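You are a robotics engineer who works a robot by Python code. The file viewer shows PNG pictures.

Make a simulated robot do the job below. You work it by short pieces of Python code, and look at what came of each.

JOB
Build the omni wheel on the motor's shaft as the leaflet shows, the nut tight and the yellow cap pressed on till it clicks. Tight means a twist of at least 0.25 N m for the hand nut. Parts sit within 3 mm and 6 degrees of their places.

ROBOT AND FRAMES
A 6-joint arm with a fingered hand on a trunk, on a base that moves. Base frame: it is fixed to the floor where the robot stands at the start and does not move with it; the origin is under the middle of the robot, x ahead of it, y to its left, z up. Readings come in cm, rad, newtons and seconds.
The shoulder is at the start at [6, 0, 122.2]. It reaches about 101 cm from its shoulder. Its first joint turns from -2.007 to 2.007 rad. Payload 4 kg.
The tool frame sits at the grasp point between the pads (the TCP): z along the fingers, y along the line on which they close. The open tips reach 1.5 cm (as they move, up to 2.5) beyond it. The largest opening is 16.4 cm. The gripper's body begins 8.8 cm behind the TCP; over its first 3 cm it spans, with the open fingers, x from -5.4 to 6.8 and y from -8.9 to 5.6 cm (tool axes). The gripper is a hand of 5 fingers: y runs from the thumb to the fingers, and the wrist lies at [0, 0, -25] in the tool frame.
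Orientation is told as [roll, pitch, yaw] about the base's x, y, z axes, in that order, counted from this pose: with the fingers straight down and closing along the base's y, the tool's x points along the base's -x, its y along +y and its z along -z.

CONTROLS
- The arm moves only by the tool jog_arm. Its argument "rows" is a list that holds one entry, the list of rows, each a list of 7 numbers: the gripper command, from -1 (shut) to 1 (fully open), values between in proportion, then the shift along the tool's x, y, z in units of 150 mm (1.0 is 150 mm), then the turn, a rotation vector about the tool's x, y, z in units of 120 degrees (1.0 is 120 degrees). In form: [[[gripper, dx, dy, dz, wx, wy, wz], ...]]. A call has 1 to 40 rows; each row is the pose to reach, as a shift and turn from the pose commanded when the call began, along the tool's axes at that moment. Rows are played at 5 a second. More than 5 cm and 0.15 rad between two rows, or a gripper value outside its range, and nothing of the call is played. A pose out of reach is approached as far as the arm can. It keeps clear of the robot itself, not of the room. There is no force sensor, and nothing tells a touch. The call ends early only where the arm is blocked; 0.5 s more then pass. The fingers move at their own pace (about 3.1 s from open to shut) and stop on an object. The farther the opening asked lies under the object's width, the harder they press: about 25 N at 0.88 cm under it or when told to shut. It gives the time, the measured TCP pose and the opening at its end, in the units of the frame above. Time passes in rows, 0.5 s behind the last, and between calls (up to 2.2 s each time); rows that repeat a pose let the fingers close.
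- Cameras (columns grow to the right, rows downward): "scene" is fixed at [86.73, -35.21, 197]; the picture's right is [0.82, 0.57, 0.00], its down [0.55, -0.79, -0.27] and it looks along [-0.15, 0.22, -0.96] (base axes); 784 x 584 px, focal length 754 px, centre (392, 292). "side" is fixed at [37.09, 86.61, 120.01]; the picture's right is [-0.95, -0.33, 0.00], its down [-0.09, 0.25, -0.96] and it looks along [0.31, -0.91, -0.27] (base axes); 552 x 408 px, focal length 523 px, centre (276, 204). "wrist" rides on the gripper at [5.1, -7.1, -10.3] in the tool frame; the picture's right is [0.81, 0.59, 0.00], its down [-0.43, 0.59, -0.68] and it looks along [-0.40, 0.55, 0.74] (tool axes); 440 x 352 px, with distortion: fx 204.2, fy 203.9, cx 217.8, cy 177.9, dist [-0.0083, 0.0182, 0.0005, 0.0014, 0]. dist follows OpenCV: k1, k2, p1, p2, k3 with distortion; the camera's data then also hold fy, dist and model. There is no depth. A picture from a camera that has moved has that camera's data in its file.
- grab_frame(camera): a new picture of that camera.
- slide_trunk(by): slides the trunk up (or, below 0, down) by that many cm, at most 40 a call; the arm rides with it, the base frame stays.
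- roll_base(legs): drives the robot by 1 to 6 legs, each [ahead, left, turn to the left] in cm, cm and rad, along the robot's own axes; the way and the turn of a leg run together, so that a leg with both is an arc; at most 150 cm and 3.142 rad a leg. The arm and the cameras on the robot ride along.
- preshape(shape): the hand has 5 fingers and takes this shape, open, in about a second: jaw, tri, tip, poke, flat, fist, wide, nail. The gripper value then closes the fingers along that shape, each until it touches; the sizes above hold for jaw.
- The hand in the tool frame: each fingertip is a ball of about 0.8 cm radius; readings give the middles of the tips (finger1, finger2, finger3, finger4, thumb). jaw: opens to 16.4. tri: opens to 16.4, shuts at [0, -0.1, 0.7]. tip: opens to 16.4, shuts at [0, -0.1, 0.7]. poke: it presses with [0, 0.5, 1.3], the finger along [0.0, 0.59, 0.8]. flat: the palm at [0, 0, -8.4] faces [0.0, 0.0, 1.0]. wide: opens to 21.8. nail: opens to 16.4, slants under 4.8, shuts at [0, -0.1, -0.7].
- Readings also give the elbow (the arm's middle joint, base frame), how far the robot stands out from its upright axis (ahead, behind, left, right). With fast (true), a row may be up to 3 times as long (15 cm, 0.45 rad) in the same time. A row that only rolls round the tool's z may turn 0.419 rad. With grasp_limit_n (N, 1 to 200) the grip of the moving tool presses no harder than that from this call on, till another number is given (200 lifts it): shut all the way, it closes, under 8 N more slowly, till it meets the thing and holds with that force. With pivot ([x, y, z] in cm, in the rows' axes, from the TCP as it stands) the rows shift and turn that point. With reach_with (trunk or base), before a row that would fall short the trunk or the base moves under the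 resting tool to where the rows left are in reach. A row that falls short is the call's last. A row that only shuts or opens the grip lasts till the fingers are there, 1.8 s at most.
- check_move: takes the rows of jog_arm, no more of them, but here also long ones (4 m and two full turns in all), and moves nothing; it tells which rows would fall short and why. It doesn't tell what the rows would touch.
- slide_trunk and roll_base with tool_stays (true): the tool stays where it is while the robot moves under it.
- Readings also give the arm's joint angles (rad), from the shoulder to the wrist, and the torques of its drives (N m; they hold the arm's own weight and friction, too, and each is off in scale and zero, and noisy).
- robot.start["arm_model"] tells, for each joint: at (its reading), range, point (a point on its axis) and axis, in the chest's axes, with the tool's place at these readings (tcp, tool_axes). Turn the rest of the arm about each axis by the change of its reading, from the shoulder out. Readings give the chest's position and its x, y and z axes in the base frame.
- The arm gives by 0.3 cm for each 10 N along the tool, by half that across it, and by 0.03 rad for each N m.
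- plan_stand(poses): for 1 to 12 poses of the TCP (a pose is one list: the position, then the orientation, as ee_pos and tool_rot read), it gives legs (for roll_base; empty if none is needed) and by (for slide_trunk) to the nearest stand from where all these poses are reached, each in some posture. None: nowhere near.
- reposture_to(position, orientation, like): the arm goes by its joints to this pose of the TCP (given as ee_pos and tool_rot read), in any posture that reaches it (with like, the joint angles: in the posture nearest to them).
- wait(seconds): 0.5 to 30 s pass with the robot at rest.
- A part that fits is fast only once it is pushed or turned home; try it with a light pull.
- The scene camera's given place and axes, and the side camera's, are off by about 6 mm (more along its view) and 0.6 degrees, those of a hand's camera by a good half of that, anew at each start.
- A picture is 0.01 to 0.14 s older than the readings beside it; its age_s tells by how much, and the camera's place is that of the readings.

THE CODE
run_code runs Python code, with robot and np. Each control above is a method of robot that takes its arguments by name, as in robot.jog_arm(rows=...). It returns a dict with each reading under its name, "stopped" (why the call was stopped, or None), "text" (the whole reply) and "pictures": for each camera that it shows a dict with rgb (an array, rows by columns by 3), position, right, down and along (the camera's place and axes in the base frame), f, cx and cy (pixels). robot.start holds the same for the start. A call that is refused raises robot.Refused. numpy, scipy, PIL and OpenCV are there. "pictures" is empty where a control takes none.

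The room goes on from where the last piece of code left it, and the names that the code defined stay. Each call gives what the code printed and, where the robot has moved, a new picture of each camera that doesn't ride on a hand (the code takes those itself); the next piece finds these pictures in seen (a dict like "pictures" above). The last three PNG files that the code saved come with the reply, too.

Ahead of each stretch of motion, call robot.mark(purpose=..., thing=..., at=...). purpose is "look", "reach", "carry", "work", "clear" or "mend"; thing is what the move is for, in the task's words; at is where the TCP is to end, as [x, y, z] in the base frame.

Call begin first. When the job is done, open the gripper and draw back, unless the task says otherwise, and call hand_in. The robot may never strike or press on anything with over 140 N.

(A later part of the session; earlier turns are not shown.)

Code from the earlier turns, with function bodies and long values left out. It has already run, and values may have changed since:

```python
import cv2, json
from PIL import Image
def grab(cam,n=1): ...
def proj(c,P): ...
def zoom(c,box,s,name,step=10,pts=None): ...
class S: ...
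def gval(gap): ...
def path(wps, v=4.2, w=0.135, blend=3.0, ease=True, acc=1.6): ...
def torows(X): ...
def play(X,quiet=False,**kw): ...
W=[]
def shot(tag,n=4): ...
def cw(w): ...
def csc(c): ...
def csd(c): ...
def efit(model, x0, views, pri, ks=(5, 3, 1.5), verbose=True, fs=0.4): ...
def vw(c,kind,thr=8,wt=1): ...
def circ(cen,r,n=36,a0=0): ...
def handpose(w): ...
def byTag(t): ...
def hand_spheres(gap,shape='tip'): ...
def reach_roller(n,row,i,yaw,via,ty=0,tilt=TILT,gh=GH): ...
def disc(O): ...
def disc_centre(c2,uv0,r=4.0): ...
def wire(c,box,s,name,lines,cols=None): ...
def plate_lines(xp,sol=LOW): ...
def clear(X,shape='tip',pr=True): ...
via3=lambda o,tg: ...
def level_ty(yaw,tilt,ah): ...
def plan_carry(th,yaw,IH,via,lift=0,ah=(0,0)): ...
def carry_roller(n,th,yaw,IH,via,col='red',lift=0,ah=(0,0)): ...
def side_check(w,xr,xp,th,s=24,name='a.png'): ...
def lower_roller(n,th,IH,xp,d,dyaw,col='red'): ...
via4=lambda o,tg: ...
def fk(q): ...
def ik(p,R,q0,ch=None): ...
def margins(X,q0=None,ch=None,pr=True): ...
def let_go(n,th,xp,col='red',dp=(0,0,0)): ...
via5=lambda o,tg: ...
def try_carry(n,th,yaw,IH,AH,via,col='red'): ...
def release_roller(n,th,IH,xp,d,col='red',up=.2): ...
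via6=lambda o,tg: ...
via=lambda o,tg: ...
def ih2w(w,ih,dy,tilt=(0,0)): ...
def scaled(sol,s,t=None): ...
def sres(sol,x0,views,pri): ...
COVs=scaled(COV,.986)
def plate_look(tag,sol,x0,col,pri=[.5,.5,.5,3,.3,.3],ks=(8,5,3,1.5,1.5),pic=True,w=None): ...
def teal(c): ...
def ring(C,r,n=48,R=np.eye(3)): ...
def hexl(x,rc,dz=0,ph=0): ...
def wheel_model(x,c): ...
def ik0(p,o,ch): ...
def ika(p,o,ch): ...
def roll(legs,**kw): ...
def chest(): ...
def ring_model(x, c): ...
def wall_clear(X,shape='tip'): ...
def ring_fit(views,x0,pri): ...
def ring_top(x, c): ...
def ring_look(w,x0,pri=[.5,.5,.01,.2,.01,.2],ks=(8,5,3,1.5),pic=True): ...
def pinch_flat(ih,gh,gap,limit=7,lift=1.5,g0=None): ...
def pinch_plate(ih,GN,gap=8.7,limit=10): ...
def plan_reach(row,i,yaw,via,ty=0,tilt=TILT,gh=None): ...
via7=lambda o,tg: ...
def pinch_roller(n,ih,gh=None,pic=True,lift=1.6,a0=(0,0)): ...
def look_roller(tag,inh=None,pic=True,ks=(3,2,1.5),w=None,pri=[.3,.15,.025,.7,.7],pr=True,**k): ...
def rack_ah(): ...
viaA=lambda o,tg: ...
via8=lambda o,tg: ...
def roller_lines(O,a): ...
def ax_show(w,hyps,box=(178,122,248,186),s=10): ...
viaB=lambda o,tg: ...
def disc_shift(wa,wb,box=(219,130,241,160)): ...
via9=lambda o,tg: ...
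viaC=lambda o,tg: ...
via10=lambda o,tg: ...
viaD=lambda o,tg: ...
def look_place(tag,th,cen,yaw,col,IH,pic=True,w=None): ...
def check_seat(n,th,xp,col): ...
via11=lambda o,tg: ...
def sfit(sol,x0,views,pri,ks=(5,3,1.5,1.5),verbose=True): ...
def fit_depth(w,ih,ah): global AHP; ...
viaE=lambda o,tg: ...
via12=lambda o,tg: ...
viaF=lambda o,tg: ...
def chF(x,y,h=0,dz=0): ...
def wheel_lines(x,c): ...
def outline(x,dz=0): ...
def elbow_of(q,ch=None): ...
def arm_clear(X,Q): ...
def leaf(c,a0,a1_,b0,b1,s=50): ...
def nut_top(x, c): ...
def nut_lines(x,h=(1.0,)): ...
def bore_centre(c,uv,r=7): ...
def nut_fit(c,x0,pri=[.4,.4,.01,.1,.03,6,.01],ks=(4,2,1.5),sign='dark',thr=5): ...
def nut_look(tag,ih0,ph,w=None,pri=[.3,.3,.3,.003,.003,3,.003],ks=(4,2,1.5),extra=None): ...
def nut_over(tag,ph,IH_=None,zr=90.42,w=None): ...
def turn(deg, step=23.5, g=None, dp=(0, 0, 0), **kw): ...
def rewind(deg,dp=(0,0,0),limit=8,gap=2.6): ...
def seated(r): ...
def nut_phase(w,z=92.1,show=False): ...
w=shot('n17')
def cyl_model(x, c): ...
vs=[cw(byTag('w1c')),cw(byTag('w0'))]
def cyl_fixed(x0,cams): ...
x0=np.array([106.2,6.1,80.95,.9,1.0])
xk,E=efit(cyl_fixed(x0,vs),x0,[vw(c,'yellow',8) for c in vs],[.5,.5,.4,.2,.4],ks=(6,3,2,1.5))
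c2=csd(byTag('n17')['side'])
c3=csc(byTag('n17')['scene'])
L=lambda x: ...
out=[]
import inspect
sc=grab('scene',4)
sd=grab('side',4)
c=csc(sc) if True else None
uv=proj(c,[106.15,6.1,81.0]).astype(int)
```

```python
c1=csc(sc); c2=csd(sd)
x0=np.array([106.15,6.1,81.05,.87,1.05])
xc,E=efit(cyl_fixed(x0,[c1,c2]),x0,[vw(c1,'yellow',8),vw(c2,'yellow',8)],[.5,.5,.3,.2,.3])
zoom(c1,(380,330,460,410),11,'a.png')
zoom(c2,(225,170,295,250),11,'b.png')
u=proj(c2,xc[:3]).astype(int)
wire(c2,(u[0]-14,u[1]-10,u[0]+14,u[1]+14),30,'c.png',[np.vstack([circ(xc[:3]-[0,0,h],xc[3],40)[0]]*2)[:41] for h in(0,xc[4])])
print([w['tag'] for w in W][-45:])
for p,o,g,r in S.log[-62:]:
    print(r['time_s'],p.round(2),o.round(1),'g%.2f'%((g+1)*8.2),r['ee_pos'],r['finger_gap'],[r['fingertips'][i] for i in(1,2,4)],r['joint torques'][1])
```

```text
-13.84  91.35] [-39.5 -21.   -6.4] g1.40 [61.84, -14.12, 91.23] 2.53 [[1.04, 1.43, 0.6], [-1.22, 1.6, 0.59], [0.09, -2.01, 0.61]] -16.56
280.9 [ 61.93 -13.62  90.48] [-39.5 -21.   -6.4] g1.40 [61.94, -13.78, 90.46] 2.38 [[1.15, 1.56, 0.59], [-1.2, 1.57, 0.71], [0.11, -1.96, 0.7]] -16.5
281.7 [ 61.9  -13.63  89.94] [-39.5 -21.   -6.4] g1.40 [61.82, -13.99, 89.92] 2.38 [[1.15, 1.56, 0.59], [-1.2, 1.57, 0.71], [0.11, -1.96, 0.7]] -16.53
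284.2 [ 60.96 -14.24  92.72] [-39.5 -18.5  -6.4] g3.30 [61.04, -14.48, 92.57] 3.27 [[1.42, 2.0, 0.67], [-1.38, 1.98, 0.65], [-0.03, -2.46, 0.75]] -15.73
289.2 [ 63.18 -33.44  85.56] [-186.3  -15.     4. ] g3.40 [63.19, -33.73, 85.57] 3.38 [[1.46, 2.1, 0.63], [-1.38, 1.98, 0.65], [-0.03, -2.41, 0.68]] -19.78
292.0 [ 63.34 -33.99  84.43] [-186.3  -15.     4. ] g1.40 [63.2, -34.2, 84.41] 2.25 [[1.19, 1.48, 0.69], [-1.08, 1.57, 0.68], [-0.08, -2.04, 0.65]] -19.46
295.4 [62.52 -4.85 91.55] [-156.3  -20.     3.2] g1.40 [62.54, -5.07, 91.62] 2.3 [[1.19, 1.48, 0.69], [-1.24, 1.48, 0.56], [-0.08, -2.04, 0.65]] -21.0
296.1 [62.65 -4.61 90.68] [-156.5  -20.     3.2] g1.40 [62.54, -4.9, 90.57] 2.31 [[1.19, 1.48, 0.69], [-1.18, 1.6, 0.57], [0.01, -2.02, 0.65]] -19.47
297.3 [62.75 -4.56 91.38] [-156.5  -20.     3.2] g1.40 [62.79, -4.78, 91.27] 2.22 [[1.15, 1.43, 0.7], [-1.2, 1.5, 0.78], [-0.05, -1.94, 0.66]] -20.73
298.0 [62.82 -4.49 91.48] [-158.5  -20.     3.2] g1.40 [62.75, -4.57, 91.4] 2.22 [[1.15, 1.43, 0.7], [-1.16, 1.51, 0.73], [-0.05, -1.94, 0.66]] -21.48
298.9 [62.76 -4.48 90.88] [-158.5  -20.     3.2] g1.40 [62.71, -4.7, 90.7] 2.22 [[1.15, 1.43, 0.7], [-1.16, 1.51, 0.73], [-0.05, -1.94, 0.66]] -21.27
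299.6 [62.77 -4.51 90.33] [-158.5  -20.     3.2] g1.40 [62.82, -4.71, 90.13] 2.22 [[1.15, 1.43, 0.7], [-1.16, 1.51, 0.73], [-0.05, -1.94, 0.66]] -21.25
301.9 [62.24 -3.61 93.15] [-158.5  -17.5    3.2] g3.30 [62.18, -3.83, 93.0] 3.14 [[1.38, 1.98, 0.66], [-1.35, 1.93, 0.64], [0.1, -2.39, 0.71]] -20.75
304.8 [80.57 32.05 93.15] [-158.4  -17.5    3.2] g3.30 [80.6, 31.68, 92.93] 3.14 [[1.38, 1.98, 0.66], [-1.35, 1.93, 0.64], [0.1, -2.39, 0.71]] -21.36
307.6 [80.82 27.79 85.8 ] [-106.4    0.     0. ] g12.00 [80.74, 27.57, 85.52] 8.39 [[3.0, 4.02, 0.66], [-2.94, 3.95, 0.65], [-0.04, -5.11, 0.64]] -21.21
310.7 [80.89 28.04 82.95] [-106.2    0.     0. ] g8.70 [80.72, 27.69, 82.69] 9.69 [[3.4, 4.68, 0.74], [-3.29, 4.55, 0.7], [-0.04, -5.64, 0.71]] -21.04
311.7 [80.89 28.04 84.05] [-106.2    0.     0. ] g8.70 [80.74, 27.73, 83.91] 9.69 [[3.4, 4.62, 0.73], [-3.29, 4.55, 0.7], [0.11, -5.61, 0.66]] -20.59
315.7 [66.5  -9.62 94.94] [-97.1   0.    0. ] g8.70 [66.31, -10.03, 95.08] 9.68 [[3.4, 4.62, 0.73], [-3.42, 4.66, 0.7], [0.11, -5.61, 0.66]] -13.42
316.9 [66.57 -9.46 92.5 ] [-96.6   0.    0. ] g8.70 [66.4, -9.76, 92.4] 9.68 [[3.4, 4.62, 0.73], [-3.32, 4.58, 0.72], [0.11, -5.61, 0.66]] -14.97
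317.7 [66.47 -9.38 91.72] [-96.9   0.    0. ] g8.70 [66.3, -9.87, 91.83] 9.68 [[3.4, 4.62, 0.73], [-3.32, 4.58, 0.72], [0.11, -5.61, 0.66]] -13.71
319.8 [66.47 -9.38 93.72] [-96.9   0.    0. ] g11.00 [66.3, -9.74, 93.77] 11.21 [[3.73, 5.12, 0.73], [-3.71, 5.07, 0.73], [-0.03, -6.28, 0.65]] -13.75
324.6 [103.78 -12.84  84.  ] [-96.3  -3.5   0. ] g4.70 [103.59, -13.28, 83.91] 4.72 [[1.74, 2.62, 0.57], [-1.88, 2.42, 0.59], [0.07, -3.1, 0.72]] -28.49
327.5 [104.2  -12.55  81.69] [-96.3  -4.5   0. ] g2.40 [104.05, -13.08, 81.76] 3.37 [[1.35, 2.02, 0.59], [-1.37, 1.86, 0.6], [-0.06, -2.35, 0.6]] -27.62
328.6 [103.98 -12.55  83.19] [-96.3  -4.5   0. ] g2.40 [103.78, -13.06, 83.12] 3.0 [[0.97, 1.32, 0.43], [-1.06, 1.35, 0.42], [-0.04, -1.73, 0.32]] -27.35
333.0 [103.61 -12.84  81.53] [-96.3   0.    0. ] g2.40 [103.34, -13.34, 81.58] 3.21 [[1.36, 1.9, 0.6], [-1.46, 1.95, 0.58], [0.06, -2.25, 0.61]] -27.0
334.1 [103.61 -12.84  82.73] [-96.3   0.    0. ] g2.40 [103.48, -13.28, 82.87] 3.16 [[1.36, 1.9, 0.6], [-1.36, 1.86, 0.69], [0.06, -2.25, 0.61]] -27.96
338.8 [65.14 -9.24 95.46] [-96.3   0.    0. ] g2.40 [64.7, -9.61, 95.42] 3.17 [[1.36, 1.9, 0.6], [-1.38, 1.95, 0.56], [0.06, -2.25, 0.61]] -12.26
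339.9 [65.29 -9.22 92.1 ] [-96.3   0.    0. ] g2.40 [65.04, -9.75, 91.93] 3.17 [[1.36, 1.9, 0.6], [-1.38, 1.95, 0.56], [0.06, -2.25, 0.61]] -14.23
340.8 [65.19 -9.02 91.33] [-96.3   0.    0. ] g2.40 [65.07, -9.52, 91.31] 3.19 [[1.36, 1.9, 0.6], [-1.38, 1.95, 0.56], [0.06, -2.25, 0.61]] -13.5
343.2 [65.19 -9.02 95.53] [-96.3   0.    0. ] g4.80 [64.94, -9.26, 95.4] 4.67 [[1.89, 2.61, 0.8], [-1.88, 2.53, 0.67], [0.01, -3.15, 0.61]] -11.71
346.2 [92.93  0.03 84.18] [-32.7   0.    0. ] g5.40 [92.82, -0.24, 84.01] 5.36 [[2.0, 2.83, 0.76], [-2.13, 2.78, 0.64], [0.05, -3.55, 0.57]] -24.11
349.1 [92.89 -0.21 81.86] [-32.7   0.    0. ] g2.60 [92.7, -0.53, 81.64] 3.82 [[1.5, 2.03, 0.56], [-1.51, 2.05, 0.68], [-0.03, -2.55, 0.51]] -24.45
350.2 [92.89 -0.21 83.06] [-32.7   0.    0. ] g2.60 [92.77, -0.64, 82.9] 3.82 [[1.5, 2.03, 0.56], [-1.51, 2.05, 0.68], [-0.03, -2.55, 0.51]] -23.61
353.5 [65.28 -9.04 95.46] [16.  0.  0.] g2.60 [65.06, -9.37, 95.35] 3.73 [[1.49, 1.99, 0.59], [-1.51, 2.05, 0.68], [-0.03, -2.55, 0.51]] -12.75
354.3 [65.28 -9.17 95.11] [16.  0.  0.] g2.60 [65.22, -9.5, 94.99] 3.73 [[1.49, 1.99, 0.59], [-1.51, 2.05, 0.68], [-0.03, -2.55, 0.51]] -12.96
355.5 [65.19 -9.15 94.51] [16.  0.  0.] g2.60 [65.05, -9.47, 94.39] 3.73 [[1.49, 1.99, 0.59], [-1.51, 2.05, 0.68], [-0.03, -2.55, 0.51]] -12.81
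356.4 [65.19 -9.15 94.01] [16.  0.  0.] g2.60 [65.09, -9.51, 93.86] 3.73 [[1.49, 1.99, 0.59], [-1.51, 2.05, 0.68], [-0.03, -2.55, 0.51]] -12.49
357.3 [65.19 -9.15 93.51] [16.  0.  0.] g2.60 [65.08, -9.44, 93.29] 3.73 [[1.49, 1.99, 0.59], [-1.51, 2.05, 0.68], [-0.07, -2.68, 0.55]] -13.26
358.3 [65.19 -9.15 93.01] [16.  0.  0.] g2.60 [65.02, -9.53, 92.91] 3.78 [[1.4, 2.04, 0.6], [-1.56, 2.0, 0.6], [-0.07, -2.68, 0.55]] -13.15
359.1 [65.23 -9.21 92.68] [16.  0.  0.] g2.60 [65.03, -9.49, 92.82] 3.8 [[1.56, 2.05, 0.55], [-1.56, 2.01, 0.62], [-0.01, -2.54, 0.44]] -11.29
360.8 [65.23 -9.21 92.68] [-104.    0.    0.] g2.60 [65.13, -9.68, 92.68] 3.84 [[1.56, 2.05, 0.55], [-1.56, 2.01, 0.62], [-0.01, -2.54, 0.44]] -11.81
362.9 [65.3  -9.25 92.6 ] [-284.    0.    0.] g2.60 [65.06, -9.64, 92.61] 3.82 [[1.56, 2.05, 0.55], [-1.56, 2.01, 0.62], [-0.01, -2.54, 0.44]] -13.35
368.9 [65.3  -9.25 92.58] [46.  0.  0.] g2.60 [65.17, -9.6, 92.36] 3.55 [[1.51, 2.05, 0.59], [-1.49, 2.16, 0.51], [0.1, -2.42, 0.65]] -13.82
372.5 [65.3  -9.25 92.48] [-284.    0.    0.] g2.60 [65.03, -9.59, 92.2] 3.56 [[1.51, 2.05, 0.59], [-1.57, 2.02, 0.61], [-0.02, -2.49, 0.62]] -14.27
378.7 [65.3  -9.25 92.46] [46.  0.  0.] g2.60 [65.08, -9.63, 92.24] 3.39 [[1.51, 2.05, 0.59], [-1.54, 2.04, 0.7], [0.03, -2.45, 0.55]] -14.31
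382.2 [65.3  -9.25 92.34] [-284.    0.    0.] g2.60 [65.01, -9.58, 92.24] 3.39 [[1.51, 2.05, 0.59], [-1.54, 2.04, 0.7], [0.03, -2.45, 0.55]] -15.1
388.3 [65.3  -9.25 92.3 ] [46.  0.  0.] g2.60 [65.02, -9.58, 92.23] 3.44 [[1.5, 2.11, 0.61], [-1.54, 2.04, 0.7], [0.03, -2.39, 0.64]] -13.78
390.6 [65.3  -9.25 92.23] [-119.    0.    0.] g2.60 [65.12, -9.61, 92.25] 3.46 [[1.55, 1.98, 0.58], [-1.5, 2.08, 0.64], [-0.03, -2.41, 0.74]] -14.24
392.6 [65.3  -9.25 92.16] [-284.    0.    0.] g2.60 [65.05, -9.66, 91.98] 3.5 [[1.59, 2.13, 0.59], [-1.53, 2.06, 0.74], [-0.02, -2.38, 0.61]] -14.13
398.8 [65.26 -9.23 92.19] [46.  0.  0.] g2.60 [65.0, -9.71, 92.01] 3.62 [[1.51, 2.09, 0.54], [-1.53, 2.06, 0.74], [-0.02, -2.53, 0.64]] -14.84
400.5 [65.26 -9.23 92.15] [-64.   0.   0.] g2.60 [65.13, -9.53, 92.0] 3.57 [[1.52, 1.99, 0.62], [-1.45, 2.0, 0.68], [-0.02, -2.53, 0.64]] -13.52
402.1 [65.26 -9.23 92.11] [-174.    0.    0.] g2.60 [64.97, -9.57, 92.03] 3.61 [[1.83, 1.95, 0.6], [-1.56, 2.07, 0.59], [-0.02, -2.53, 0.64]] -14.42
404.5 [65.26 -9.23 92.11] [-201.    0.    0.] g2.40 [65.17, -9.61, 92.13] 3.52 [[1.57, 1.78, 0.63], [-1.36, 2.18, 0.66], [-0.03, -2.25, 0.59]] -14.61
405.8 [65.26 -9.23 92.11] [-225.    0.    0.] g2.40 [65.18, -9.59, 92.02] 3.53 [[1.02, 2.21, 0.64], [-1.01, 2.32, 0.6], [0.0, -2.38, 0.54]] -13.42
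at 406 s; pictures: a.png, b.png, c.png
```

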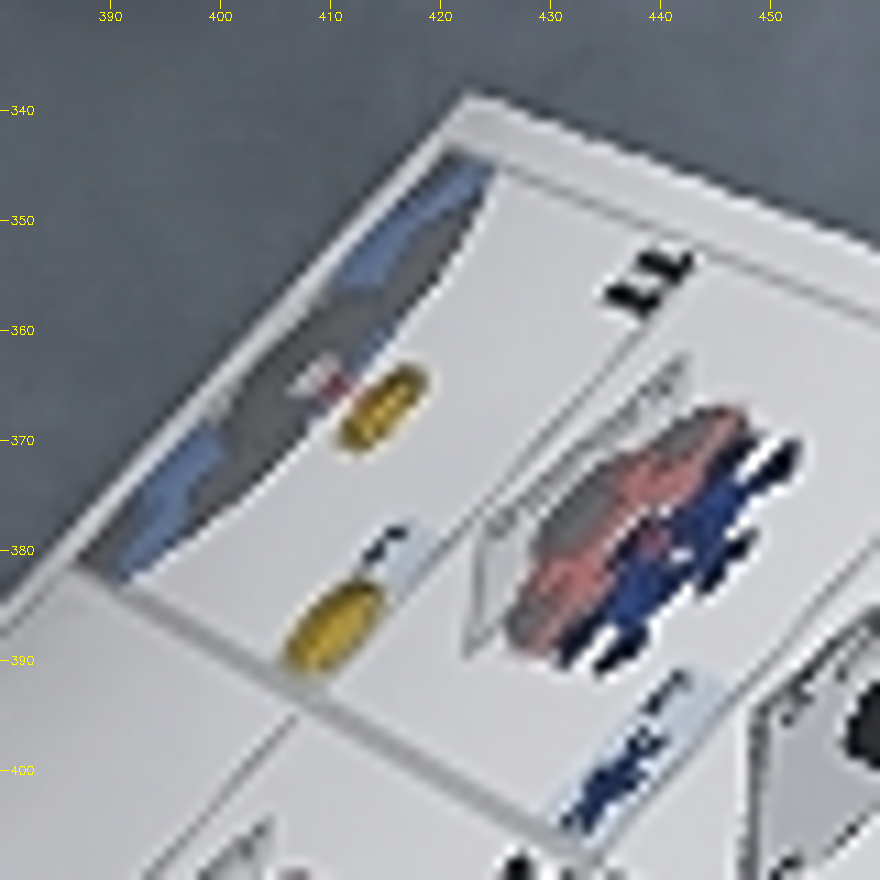

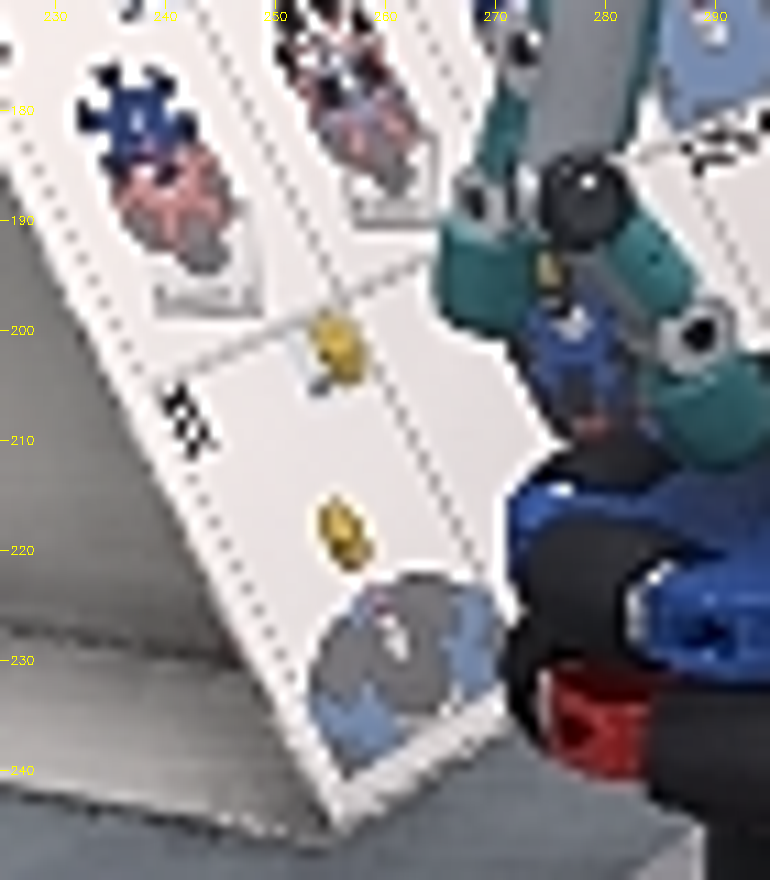

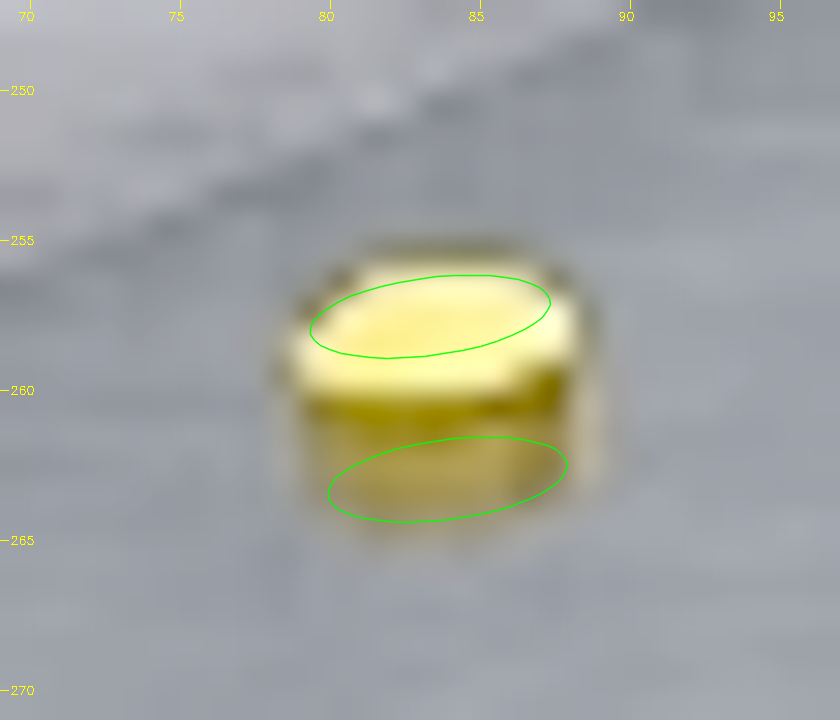

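```python
print(xc)
np.set_printoptions(linewidth=160,suppress=True,precision=3)
Sx=hand_spheres(3.0,'tip'); print(len(Sx)); o=np.argsort(-(Sx[:,1]+Sx[:,3]))[:14]; print(Sx[o])
print([w['tag'] for w in W][-42:])
for w in W:
    if w['p'][0]>98: print(w['tag'],w['p'],w['co'])
```

```text
[106.348   6.118  80.82    0.76    1.174]
48
[[  0.      0.    -24.      6.5  ]
 [  0.      0.    -14.      5.6  ]
 [  3.115   4.288  -3.9     1.15 ]
 [ -3.115   4.288  -3.9     1.15 ]
 [  2.999   4.128  -5.649   1.15 ]
 [ -2.999   4.128  -5.649   1.15 ]
 [  2.882   3.967  -7.398   1.15 ]
 [ -2.882   3.967  -7.398   1.15 ]
 [ -2.776   3.82   -2.812   1.   ]
 [  2.776   3.82   -2.812   1.   ]
 [  2.446   3.366  -1.756   1.   ]
 [ -2.446   3.366  -1.756   1.   ]
 [ -2.116   2.912  -0.7     1.   ]
 [  2.116   2.912  -0.7     1.   ]]
['r12i', 'r12j', 'r12g', 'r12s', 'k0', 'k1', 'k2', 'k3', 'k4', 'k5', 'k6', 'k7', 'k8', 'v1', 'v2', 'v3', 'v4', 'v5', 'v6', 'v7', 'v8', 'n1', 'n2', 'n3', 'n4', 'n5', 'n60', 'n61', 'n62', 'n7', 'n8', 'n9', 'n10', 'n11', 'n12', 'n130', 'n131', 'n140', 'n141', 'n15', 'n16', 'n17']
w0 [98.59  5.42 97.94] [-96.   0.   0.]
w1a [104.26   0.4   83.84] [-96.3   0.    0. ]
w1b [104.26   0.4   83.84] [-96.3   0.    0. ]
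w1c [104.24   0.41  83.84] [-96.3   0.    0. ]
w1d [99.02  8.29 83.89] [-78.   0.   0.]
w1e [99.03  8.27 82.93] [-78.   0.   0.]
v1 [103.59 -13.28  83.91] [-96.3  -3.5   0. ]
v2 [103.78 -13.06  83.12] [-96.3  -4.5   0. ]
v3 [103.78 -13.06  83.12] [-96.3  -4.5   0. ]
v4 [103.34 -13.34  81.58] [-96.3   0.    0. ]
v5 [103.48 -13.28  82.87] [-96.3   0.    0. ]
at 406 s; pictures: none, as the robot has not moved
```

```python
for t,n in(('w0','a.png'),('w1a','b.png')):
    w=byTag(t); c=cw(w)
    L=[np.array([[111.15+.11*y,y,79.92] for y in np.linspace(-25,25,30)]),circ([106.15,6.1,81.0],.9,24)[0]]
    a=zoom(c,(0,0,440,352),2.5,None,step=20,pts=proj(c,np.vstack(L))); Image.fromarray(a).save(n)
zoom(c1,(600,200,784,480),4,'c.png',step=20,pts=proj(c1,np.array([[111.15+.11*y,y,79.92] for y in np.linspace(-25,35,30)])))
```

```text
at 406 s; pictures: a.png, b.png, c.png
```

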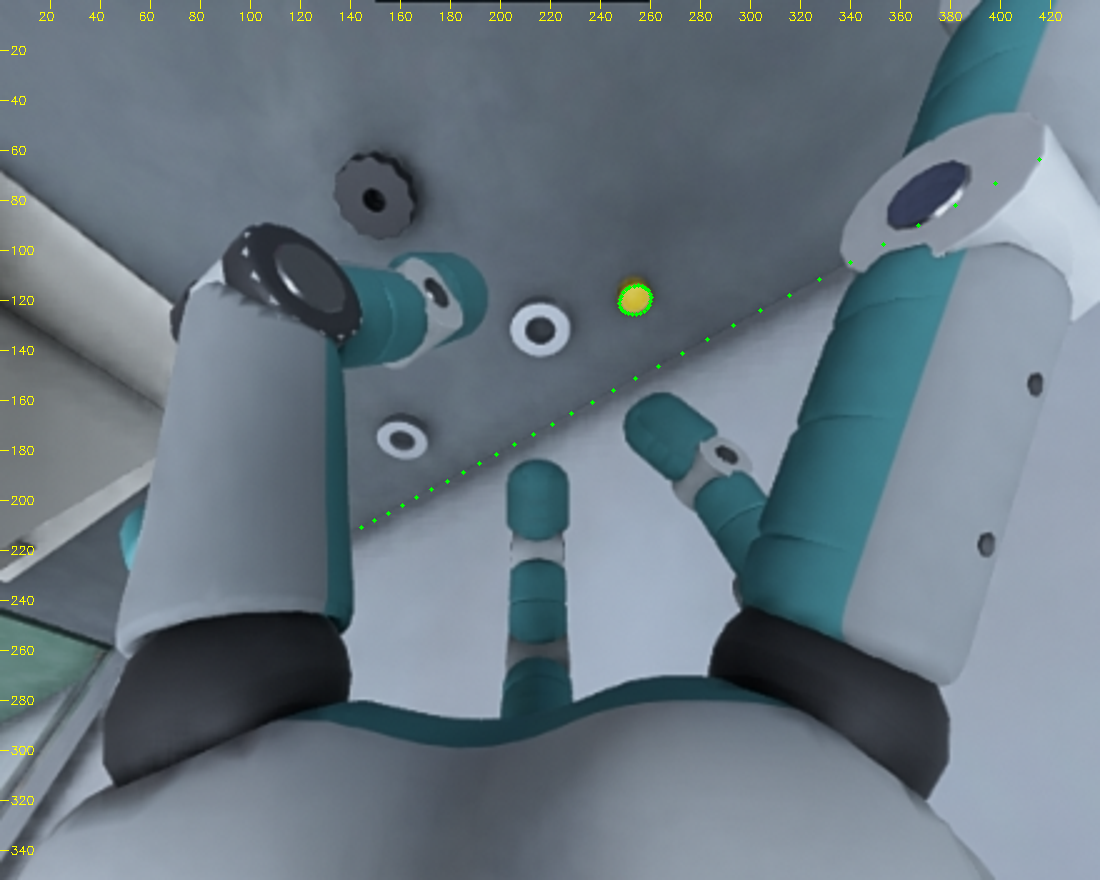

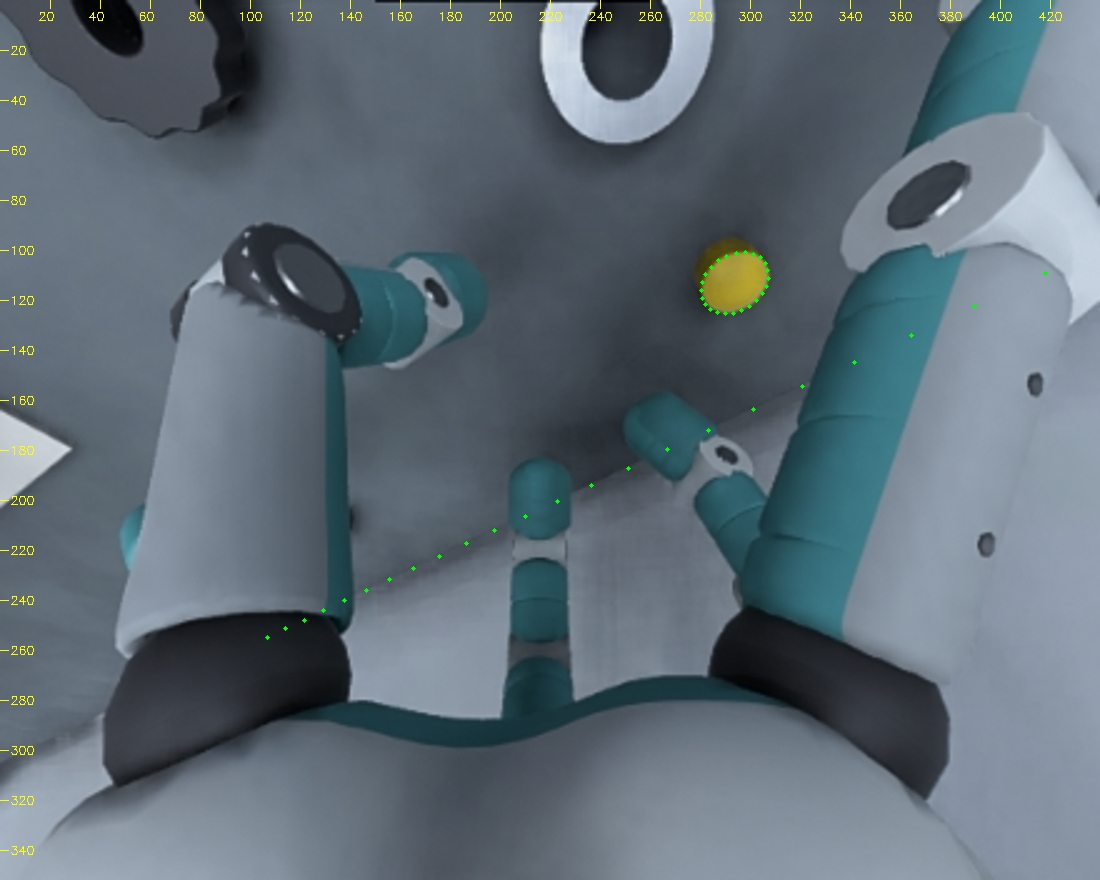

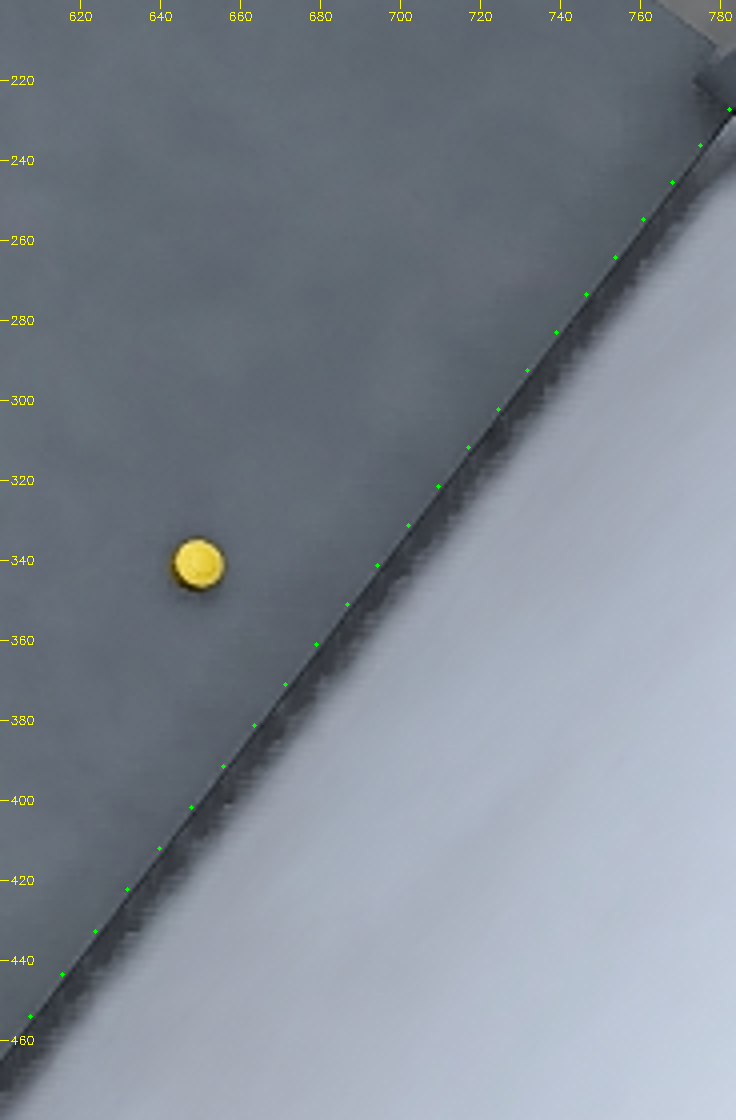

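```python
gO=gval(5.4); gC=gval(3.2); oC=np.array([-96.3,-1.0,0])
HOV=np.array([106.05,6.55,84.0])
g_=S.g; S.g=gO
wps=[(S.p+[0,0,4.0],S.o,gO,2.2),((79,1.5,97.5),(-160,0,0),gC),((99,4.5,92),(-98,-1,0),gC),(HOV+[-.5,0,2.5],oC,gC,2.5),(HOV,oC,gC,1.5)]
X=path(wps); S.g=g_
print(X.round(2)); clear(X,'tip'); Q,m,e=margins(X); print('arm',arm_clear(X,Q).min()); print('wall',[round(wall_clear(x),1) for x in X])
print(robot.check_move(rows=[torows(X)])['text'])
```

```text
[[  65.26   -9.23   93.37 -225.      0.      0.     -0.34]
 [  65.64   -8.93   95.5  -223.21    0.      0.     -0.35]
 [  67.07   -7.81   96.27 -216.42    0.      0.     -0.38]
 [  68.67   -6.57   96.45 -208.89    0.      0.     -0.41]
 [  70.26   -5.33   96.62 -201.36    0.      0.     -0.44]
 [  71.85   -4.08   96.78 -193.82    0.      0.     -0.47]
 [  73.44   -2.84   96.94 -186.29    0.      0.     -0.5 ]
 [  75.04   -1.6    97.1  -178.76    0.      0.     -0.53]
 [  76.63   -0.35   97.26 -171.22    0.      0.     -0.56]
 [  78.34    0.77   97.3  -163.69   -0.02    0.     -0.59]
 [  80.33    1.59   97.07 -156.16   -0.08    0.     -0.61]
 [  82.67    2.05   96.49 -148.62   -0.18    0.     -0.61]
 [  85.1     2.41   95.82 -141.09   -0.3     0.     -0.61]
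 [  87.53    2.78   95.15 -133.56   -0.43    0.     -0.61]
 [  89.96    3.14   94.49 -126.03   -0.55    0.     -0.61]
 [  92.39    3.51   93.82 -118.49   -0.67    0.     -0.61]
 [  94.82    3.87   93.15 -110.96   -0.79    0.     -0.61]
 [  97.34    4.27   92.4  -103.44   -0.91    0.     -0.61]
 [ 100.07    4.87   91.    -98.23   -0.99    0.     -0.61]
 [ 102.02    5.44   89.47  -97.22   -1.      0.     -0.61]
 [ 103.81    6.     87.95  -96.75   -1.      0.     -0.61]
 [ 105.22    6.42   86.46  -96.4    -1.      0.     -0.61]
 [ 105.85    6.55   85.    -96.3    -1.      0.     -0.61]
 [ 106.05    6.55   84.    -96.3    -1.      0.     -0.61]]
rows 24 clear: leaflet 6.7 shaft 1.7 table 2.2 wheel 1.5 (row 0; inner rows 4.4)
joint margins [1.45 0.57 9.   0.13 2.86 0.49 1.16] max step [0.05 0.09 0.   0.13 0.   0.06 0.12] ik err 0.00 end [ 0.01  1.25  0.    0.94 -0.    0.93  0.1 ]
arm 17.968378865208997
wall [9, 9, 9, 9, 9, 9, 9, 9, 9, 9, 9, 9, 9, 9, 9, 9, 9, np.float64(8.7), np.float64(6.3), np.float64(4.5), np.float64(2.8), np.float64(1.5), np.float64(0.9), np.float64(0.7)]
every row is in reach
fingertips at the last pose, as now bent (base frame): [[104.0, 15.3, 83.3], [108.2, 6.9, 83.3], [108.1, 4.8, 83.3], [101.8, -2.9, 83.5], [103.5, 6.4, 83.3]]
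at 406 s; pictures: scene, side
```

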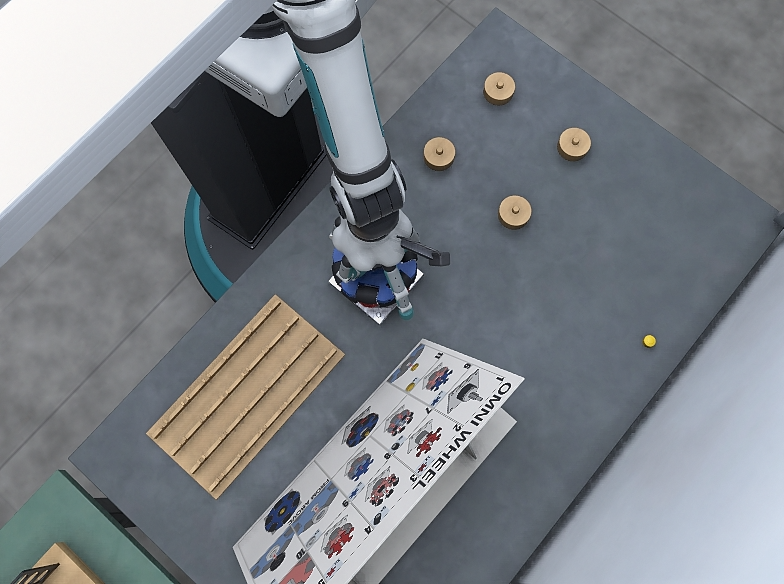

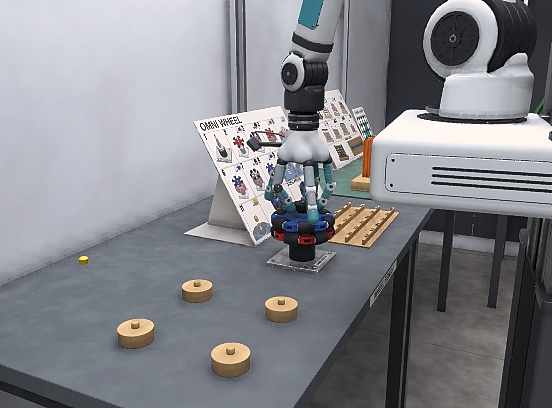

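```python
robot.mark(purpose='clear',thing='hand nut',at=[65.3,-9.2,96.0])
X0=np.array([np.r_[S.p,S.o,gO]]*3+[np.r_[S.p+[0,0,z],S.o,gO] for z in(.6,2.0,3.6)])
play(X0,grasp_limit_n=6); print(S.r['fingertips'])
robot.mark(purpose='reach',thing='yellow cap',at=[106.15,6.1,81.5])
wps=[((67,-7.8,96.6),(-216,0,0),gO),((79,1.5,97.5),(-160,0,0),gC),((99,4.5,92),(-98,-1,0),gC),(HOV+[-.5,0,2.5],oC,gC,2.5),(HOV,oC,gC,1.5)]
X=path(wps); dl,ds,dt=clear(X,'tip'); assert dl>3 and ds>1.5 and wall_clear(X)>.6
play(X); print(S.r['fingertips'],S.r['joint torques'])
w=shot('y1',6); c=cw(w); p,R=handpose(w)
x0=np.array([106.15,6.1,81.0,.88,1.05]); print(proj(c,x0[:3]))
zoom(c,(150,100,290,220),7,'a.png',pts=proj(c,circ(x0[:3],.88,24)[0]))
Image.fromarray(c['rgb']).resize((1100,880),Image.BICUBIC).save('b.png')
```

```text
t 408.4 pos [65.02 -9.34 95.6 ] err [-0.24  -0.113 -0.11 ] roterr(deg) [-0.122  0.041 -0.011] gap 5.61 stopped None
[[11.28, -3.66, -1.13], [2.12, 2.84, 0.59], [-1.96, 2.92, 0.57], [-10.64, -3.53, -0.6], [-0.05, -3.48, 0.65]]
rows 23 clear: leaflet 7.0 shaft 1.9 table 2.2 wheel 4.1 (row 0; inner rows 4.8)
t 413.6 pos [106.03   6.13  83.65] err [-0.02 -0.42 -0.35] roterr(deg) [-0.2   -0.24  -0.128] gap 3.29 stopped None
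[[11.28, -3.66, -1.13], [1.45, 2.02, 0.61], [-1.37, 1.88, 0.62], [-11.36, -3.65, -1.05], [0.03, -2.38, 0.65]] [-0.7, -28.14, 1.45, -8.2, 0.05, -0.12, -0.06]
[214.944 145.117]
at 414 s; pictures: scene, side, a.png, b.png
```

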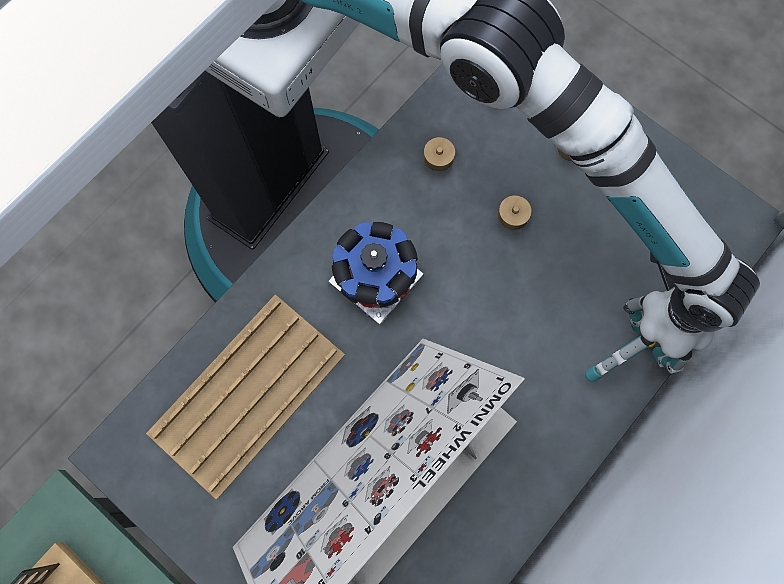

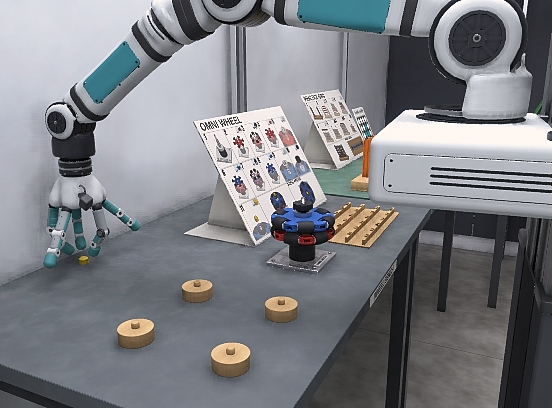

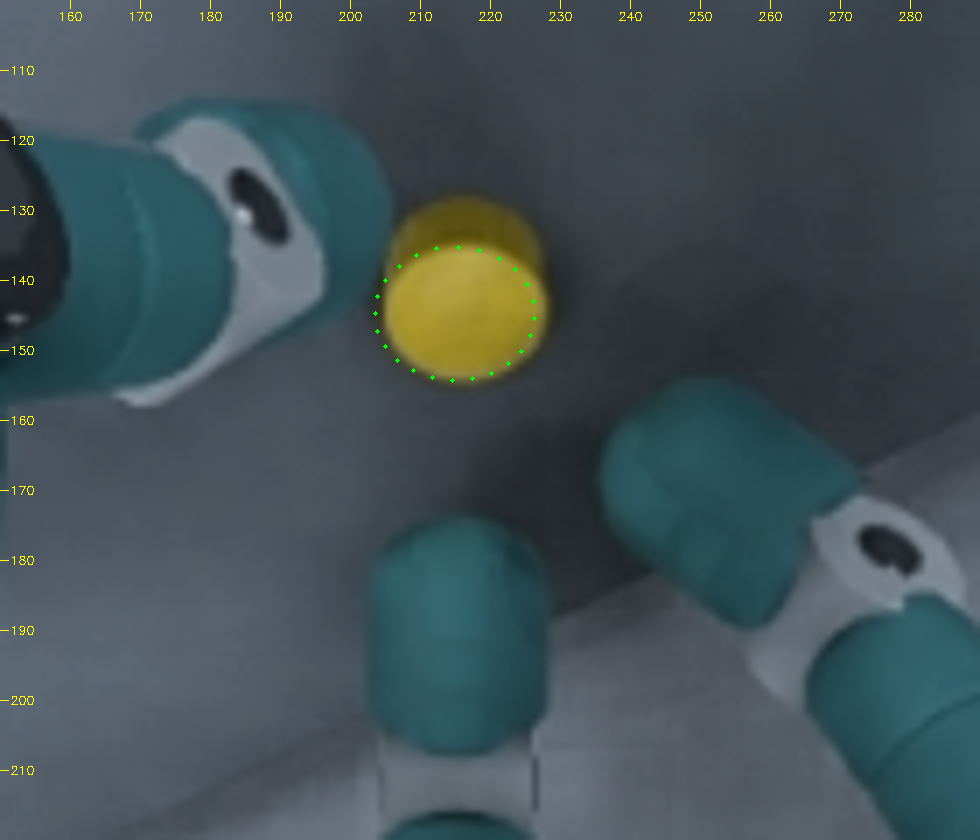

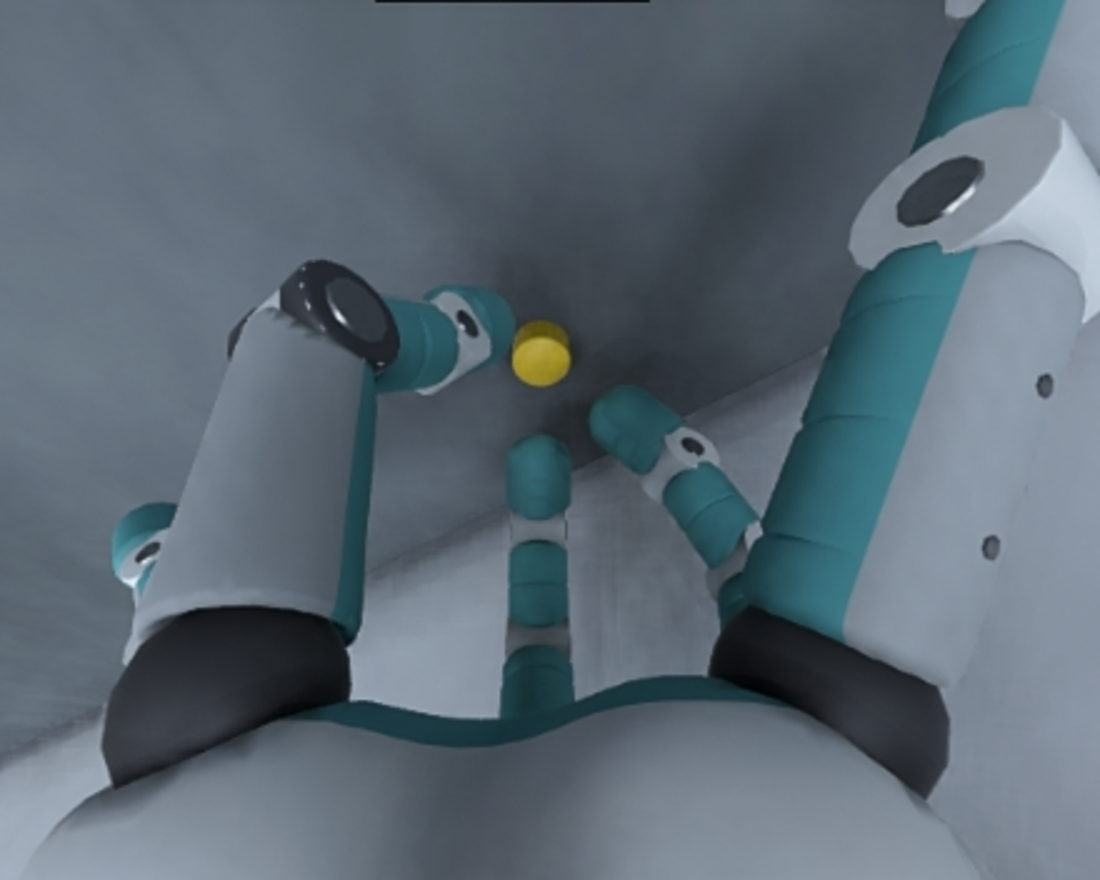

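```python
def cap_model(x,c,tilt=(0,0)):
    # x: cx,cy,z of bottom,R,h(side); far half: rim, near half: bottom edge
    P,T,N=circ(np.array([x[0],x[1],x[2]]),x[3],40); near=N[:,:2]@(c['position']-x[:3])[:2]>0
    return P,T,N,near
def capm(x0,c0):
    near=cap_model(x0,c0)[3]
    def m(x,c):
        P,T,N,_=cap_model(x,c); P=P.copy(); P[~near]+=[0,0,x[4]]
        # the rim's near half as well (bright top against dark side)
        P2=cap_model(x,c)[0][near][2:-2]+[0,0,x[4]]
        return np.vstack([P,P2]),np.vstack([T,T[near][2:-2]]),np.vstack([N,N[near][2:-2]])
    return m
def cap_lines(x,top=None):
    L=[np.vstack([circ(np.array(x[:3])+[0,0,h],x[3],40)[0]]*2)[:41] for h in(0,x[4])]
    return L
x0=np.array([106.15,6.15,79.92,.88,1.0])
for pri in([.4,.4,.002,.1,.3],[.4,.4,.3,.1,.3]):
    xk,E=efit(capm(x0,c),x0,[vw(c,'yellow',5)],pri,ks=(3,2,1.5))
    print('in hand (bottom)',R.T@(xk[:3]-p),'hand',p)
xk,E=efit(capm(x0,c),x0,[vw(c,'yellow',5)],[.4,.4,.002,.1,.3],ks=(3,2,1.5))
wire(c,(195,120,240,165),20,'a.png',cap_lines(xk))
a=zoom(c,(195,120,240,165),20,None,5).astype(float); a=np.clip((a-80)*2.2,0,255).astype(np.uint8); Image.fromarray(a).save('b.png')
for t in('w1a','w1d','w1e'):
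    cc=cw(byTag(t)); print(t,proj(cc,xk[:3]))
    try: efit(capm(x0,cc),x0,[vw(cc,'yellow',5)],[.4,.4,.002,.1,.3],ks=(3,2,1.5))
    except Exception as e: print(e)
s2=csd(w['side']); u=proj(s2,xk[:3]).astype(int)
wire(s2,(u[0]-22,u[1]-30,u[0]+22,u[1]+8),22,'c.png',cap_lines(xk))
```

```text
fit [106.299   6.12   79.92    0.907   0.884] n [56] medres 0.105
in hand (bottom) [-0.021  0.181  3.813] hand [106.044   6.181  83.729]
fit [106.279   6.138  79.962   0.905   0.882] n [56] medres 0.103
in hand (bottom) [-0.005  0.16   3.771] hand [106.044   6.181  83.729]
fit [106.299   6.12   79.92    0.907   0.884] n [56] medres 0.105
w1a [290.82  108.422]
fit [106.237   6.119  79.92    0.899   0.893] n [56] medres 0.076
w1d [224.611 197.957]
fit [105.993   5.725  79.92    1.343   0.845] n [11] medres 0.132
w1e [225.076 204.241]
fit [106.097   6.015  79.92    0.997   0.928] n [24] medres 0.095
at 414 s; pictures: a.png, b.png, c.png
```

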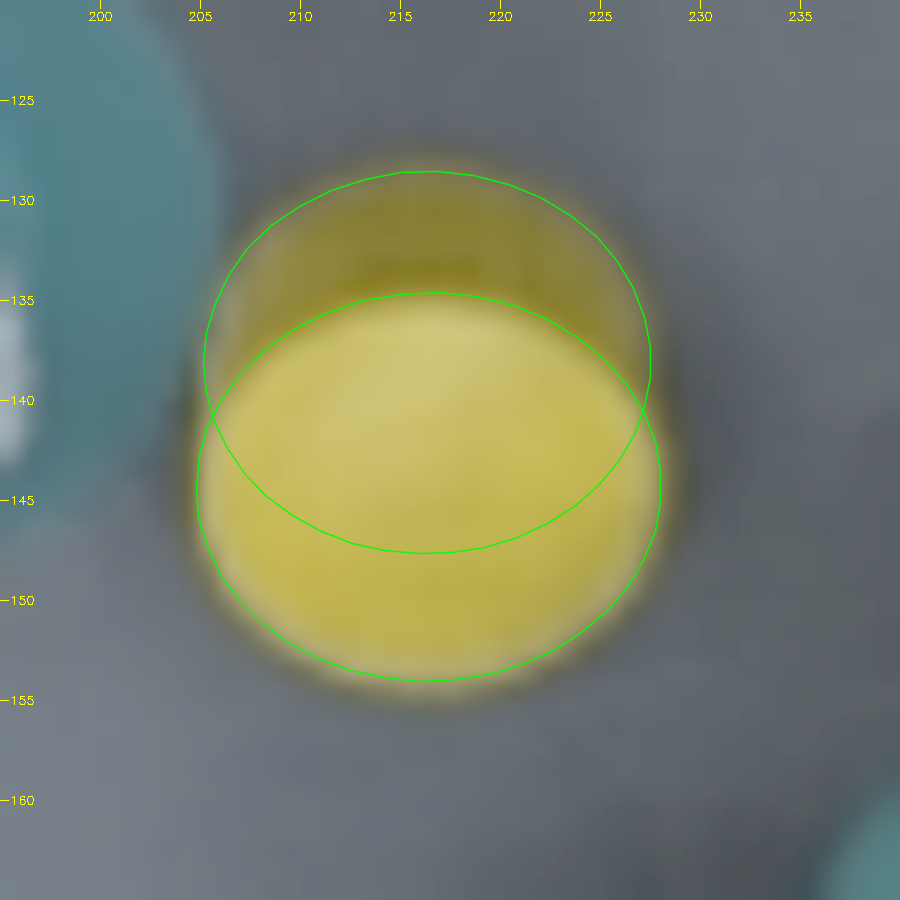

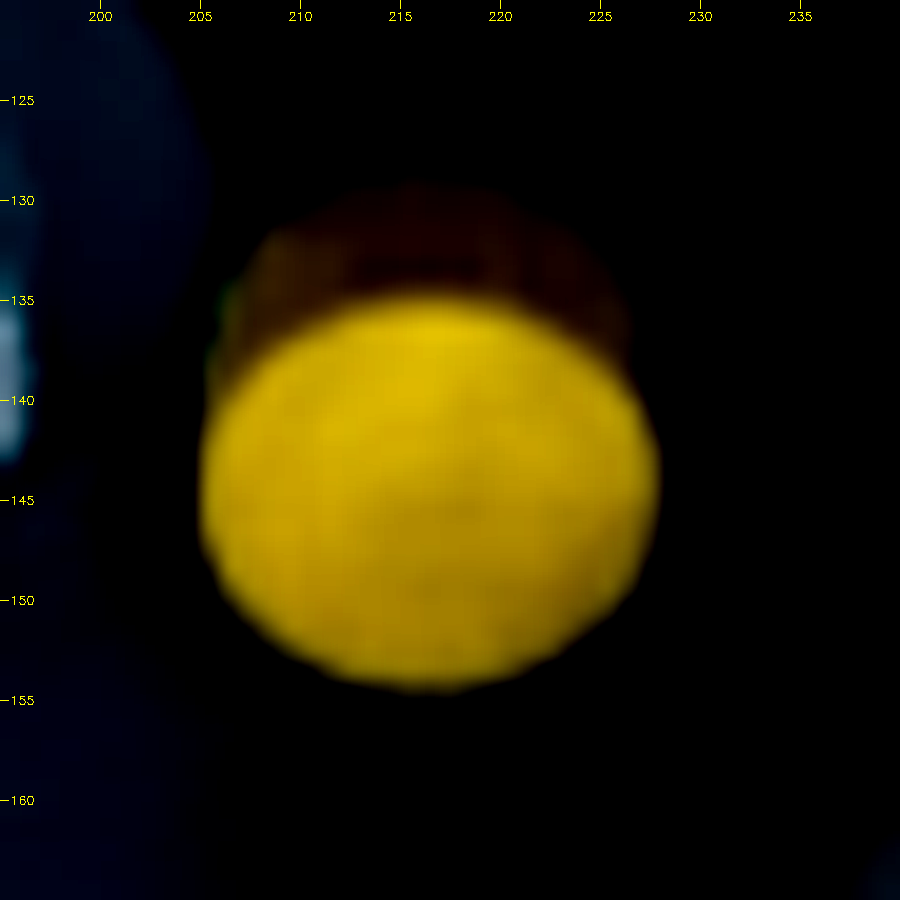

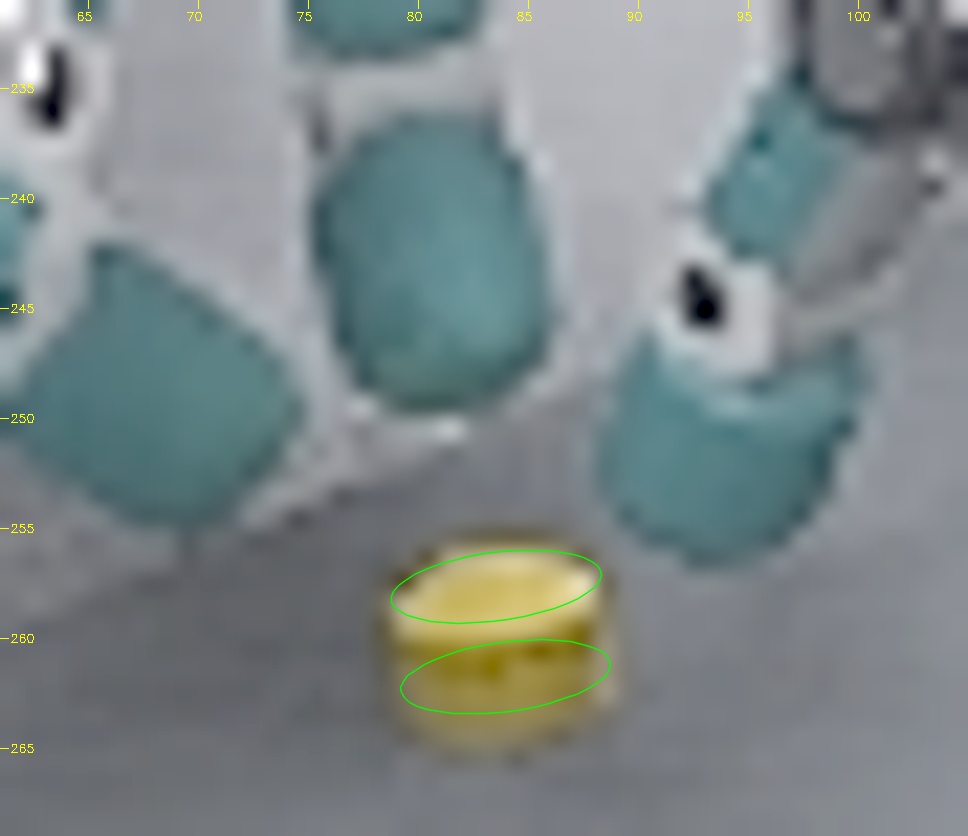

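```python
tgt=np.array([106.05+.17,6.55-.05,81.58])
X=path([(S.p+(tgt-S.p)*[.8,1,.55],S.o,S.g,1.0),(tgt,S.o,S.g,.55)],blend=.4); print(X.round(2), wall_clear(X))
play(X); print(S.r['fingertips'],S.r['joint torques'])
def cap_in(tag,x0,pri=[.3,.3,.15,.002,.002],n=6,w=None):
    w=w or shot(tag,n); c=cw(w); p,R=handpose(w)
    x0=np.array([*x0,.905,.885])
    xk,E=efit(capm(x0,c),x0,[vw(c,'yellow',5)],pri,ks=(3,2,1.5)); ih=R.T@(xk[:3]-p)
    print('cap bottom in hand',ih.round(2),'hand',p.round(2),'tips',w['tips'][[1,2,4]].tolist(),'gap',S.r['finger_gap'])
    wire(c,(170,110,265,205),10,'a.png',cap_lines(xk)); return w,xk,ih
w,xk,ih=cap_in('y2',[106.28,6.12,79.93],[.3,.3,.04,.002,.002])
s2=csd(w['side']); u=proj(s2,xk[:3]).astype(int)
wire(s2,(u[0]-24,u[1]-24,u[0]+24,u[1]+12),20,'b.png',cap_lines(xk))
```

```text
[[106.13   6.52  83.24 -96.3   -1.     0.    -0.61]
 [106.19   6.5   82.51 -96.3   -1.     0.    -0.61]
 [106.21   6.5   82.02 -96.3   -1.     0.    -0.61]
 [106.22   6.5   81.58 -96.3   -1.     0.    -0.61]] 0.47800956889525814
t 414.5 pos [106.01   6.14  81.53] err [-0.21 -0.36 -0.05] roterr(deg) [-0.193 -0.183 -0.128] gap 3.35 stopped None
[[11.28, -3.66, -1.13], [1.45, 2.02, 0.61], [-1.37, 1.88, 0.62], [-11.36, -3.65, -1.05], [-0.01, -2.37, 0.65]] [-0.77, -25.44, 1.63, -7.58, 0.14, -0.49, -0.05]
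fit [106.141   6.129  79.926   0.905   0.885] n [56] medres 0.124
cap bottom in hand [-0.04  0.1   1.69] hand [106.02   6.19  81.61] tips [[1.45, 2.02, 0.61], [-1.37, 1.88, 0.62], [-0.01, -2.37, 0.65]] gap 3.35
at 415 s; pictures: scene, side, a.png, b.png
```

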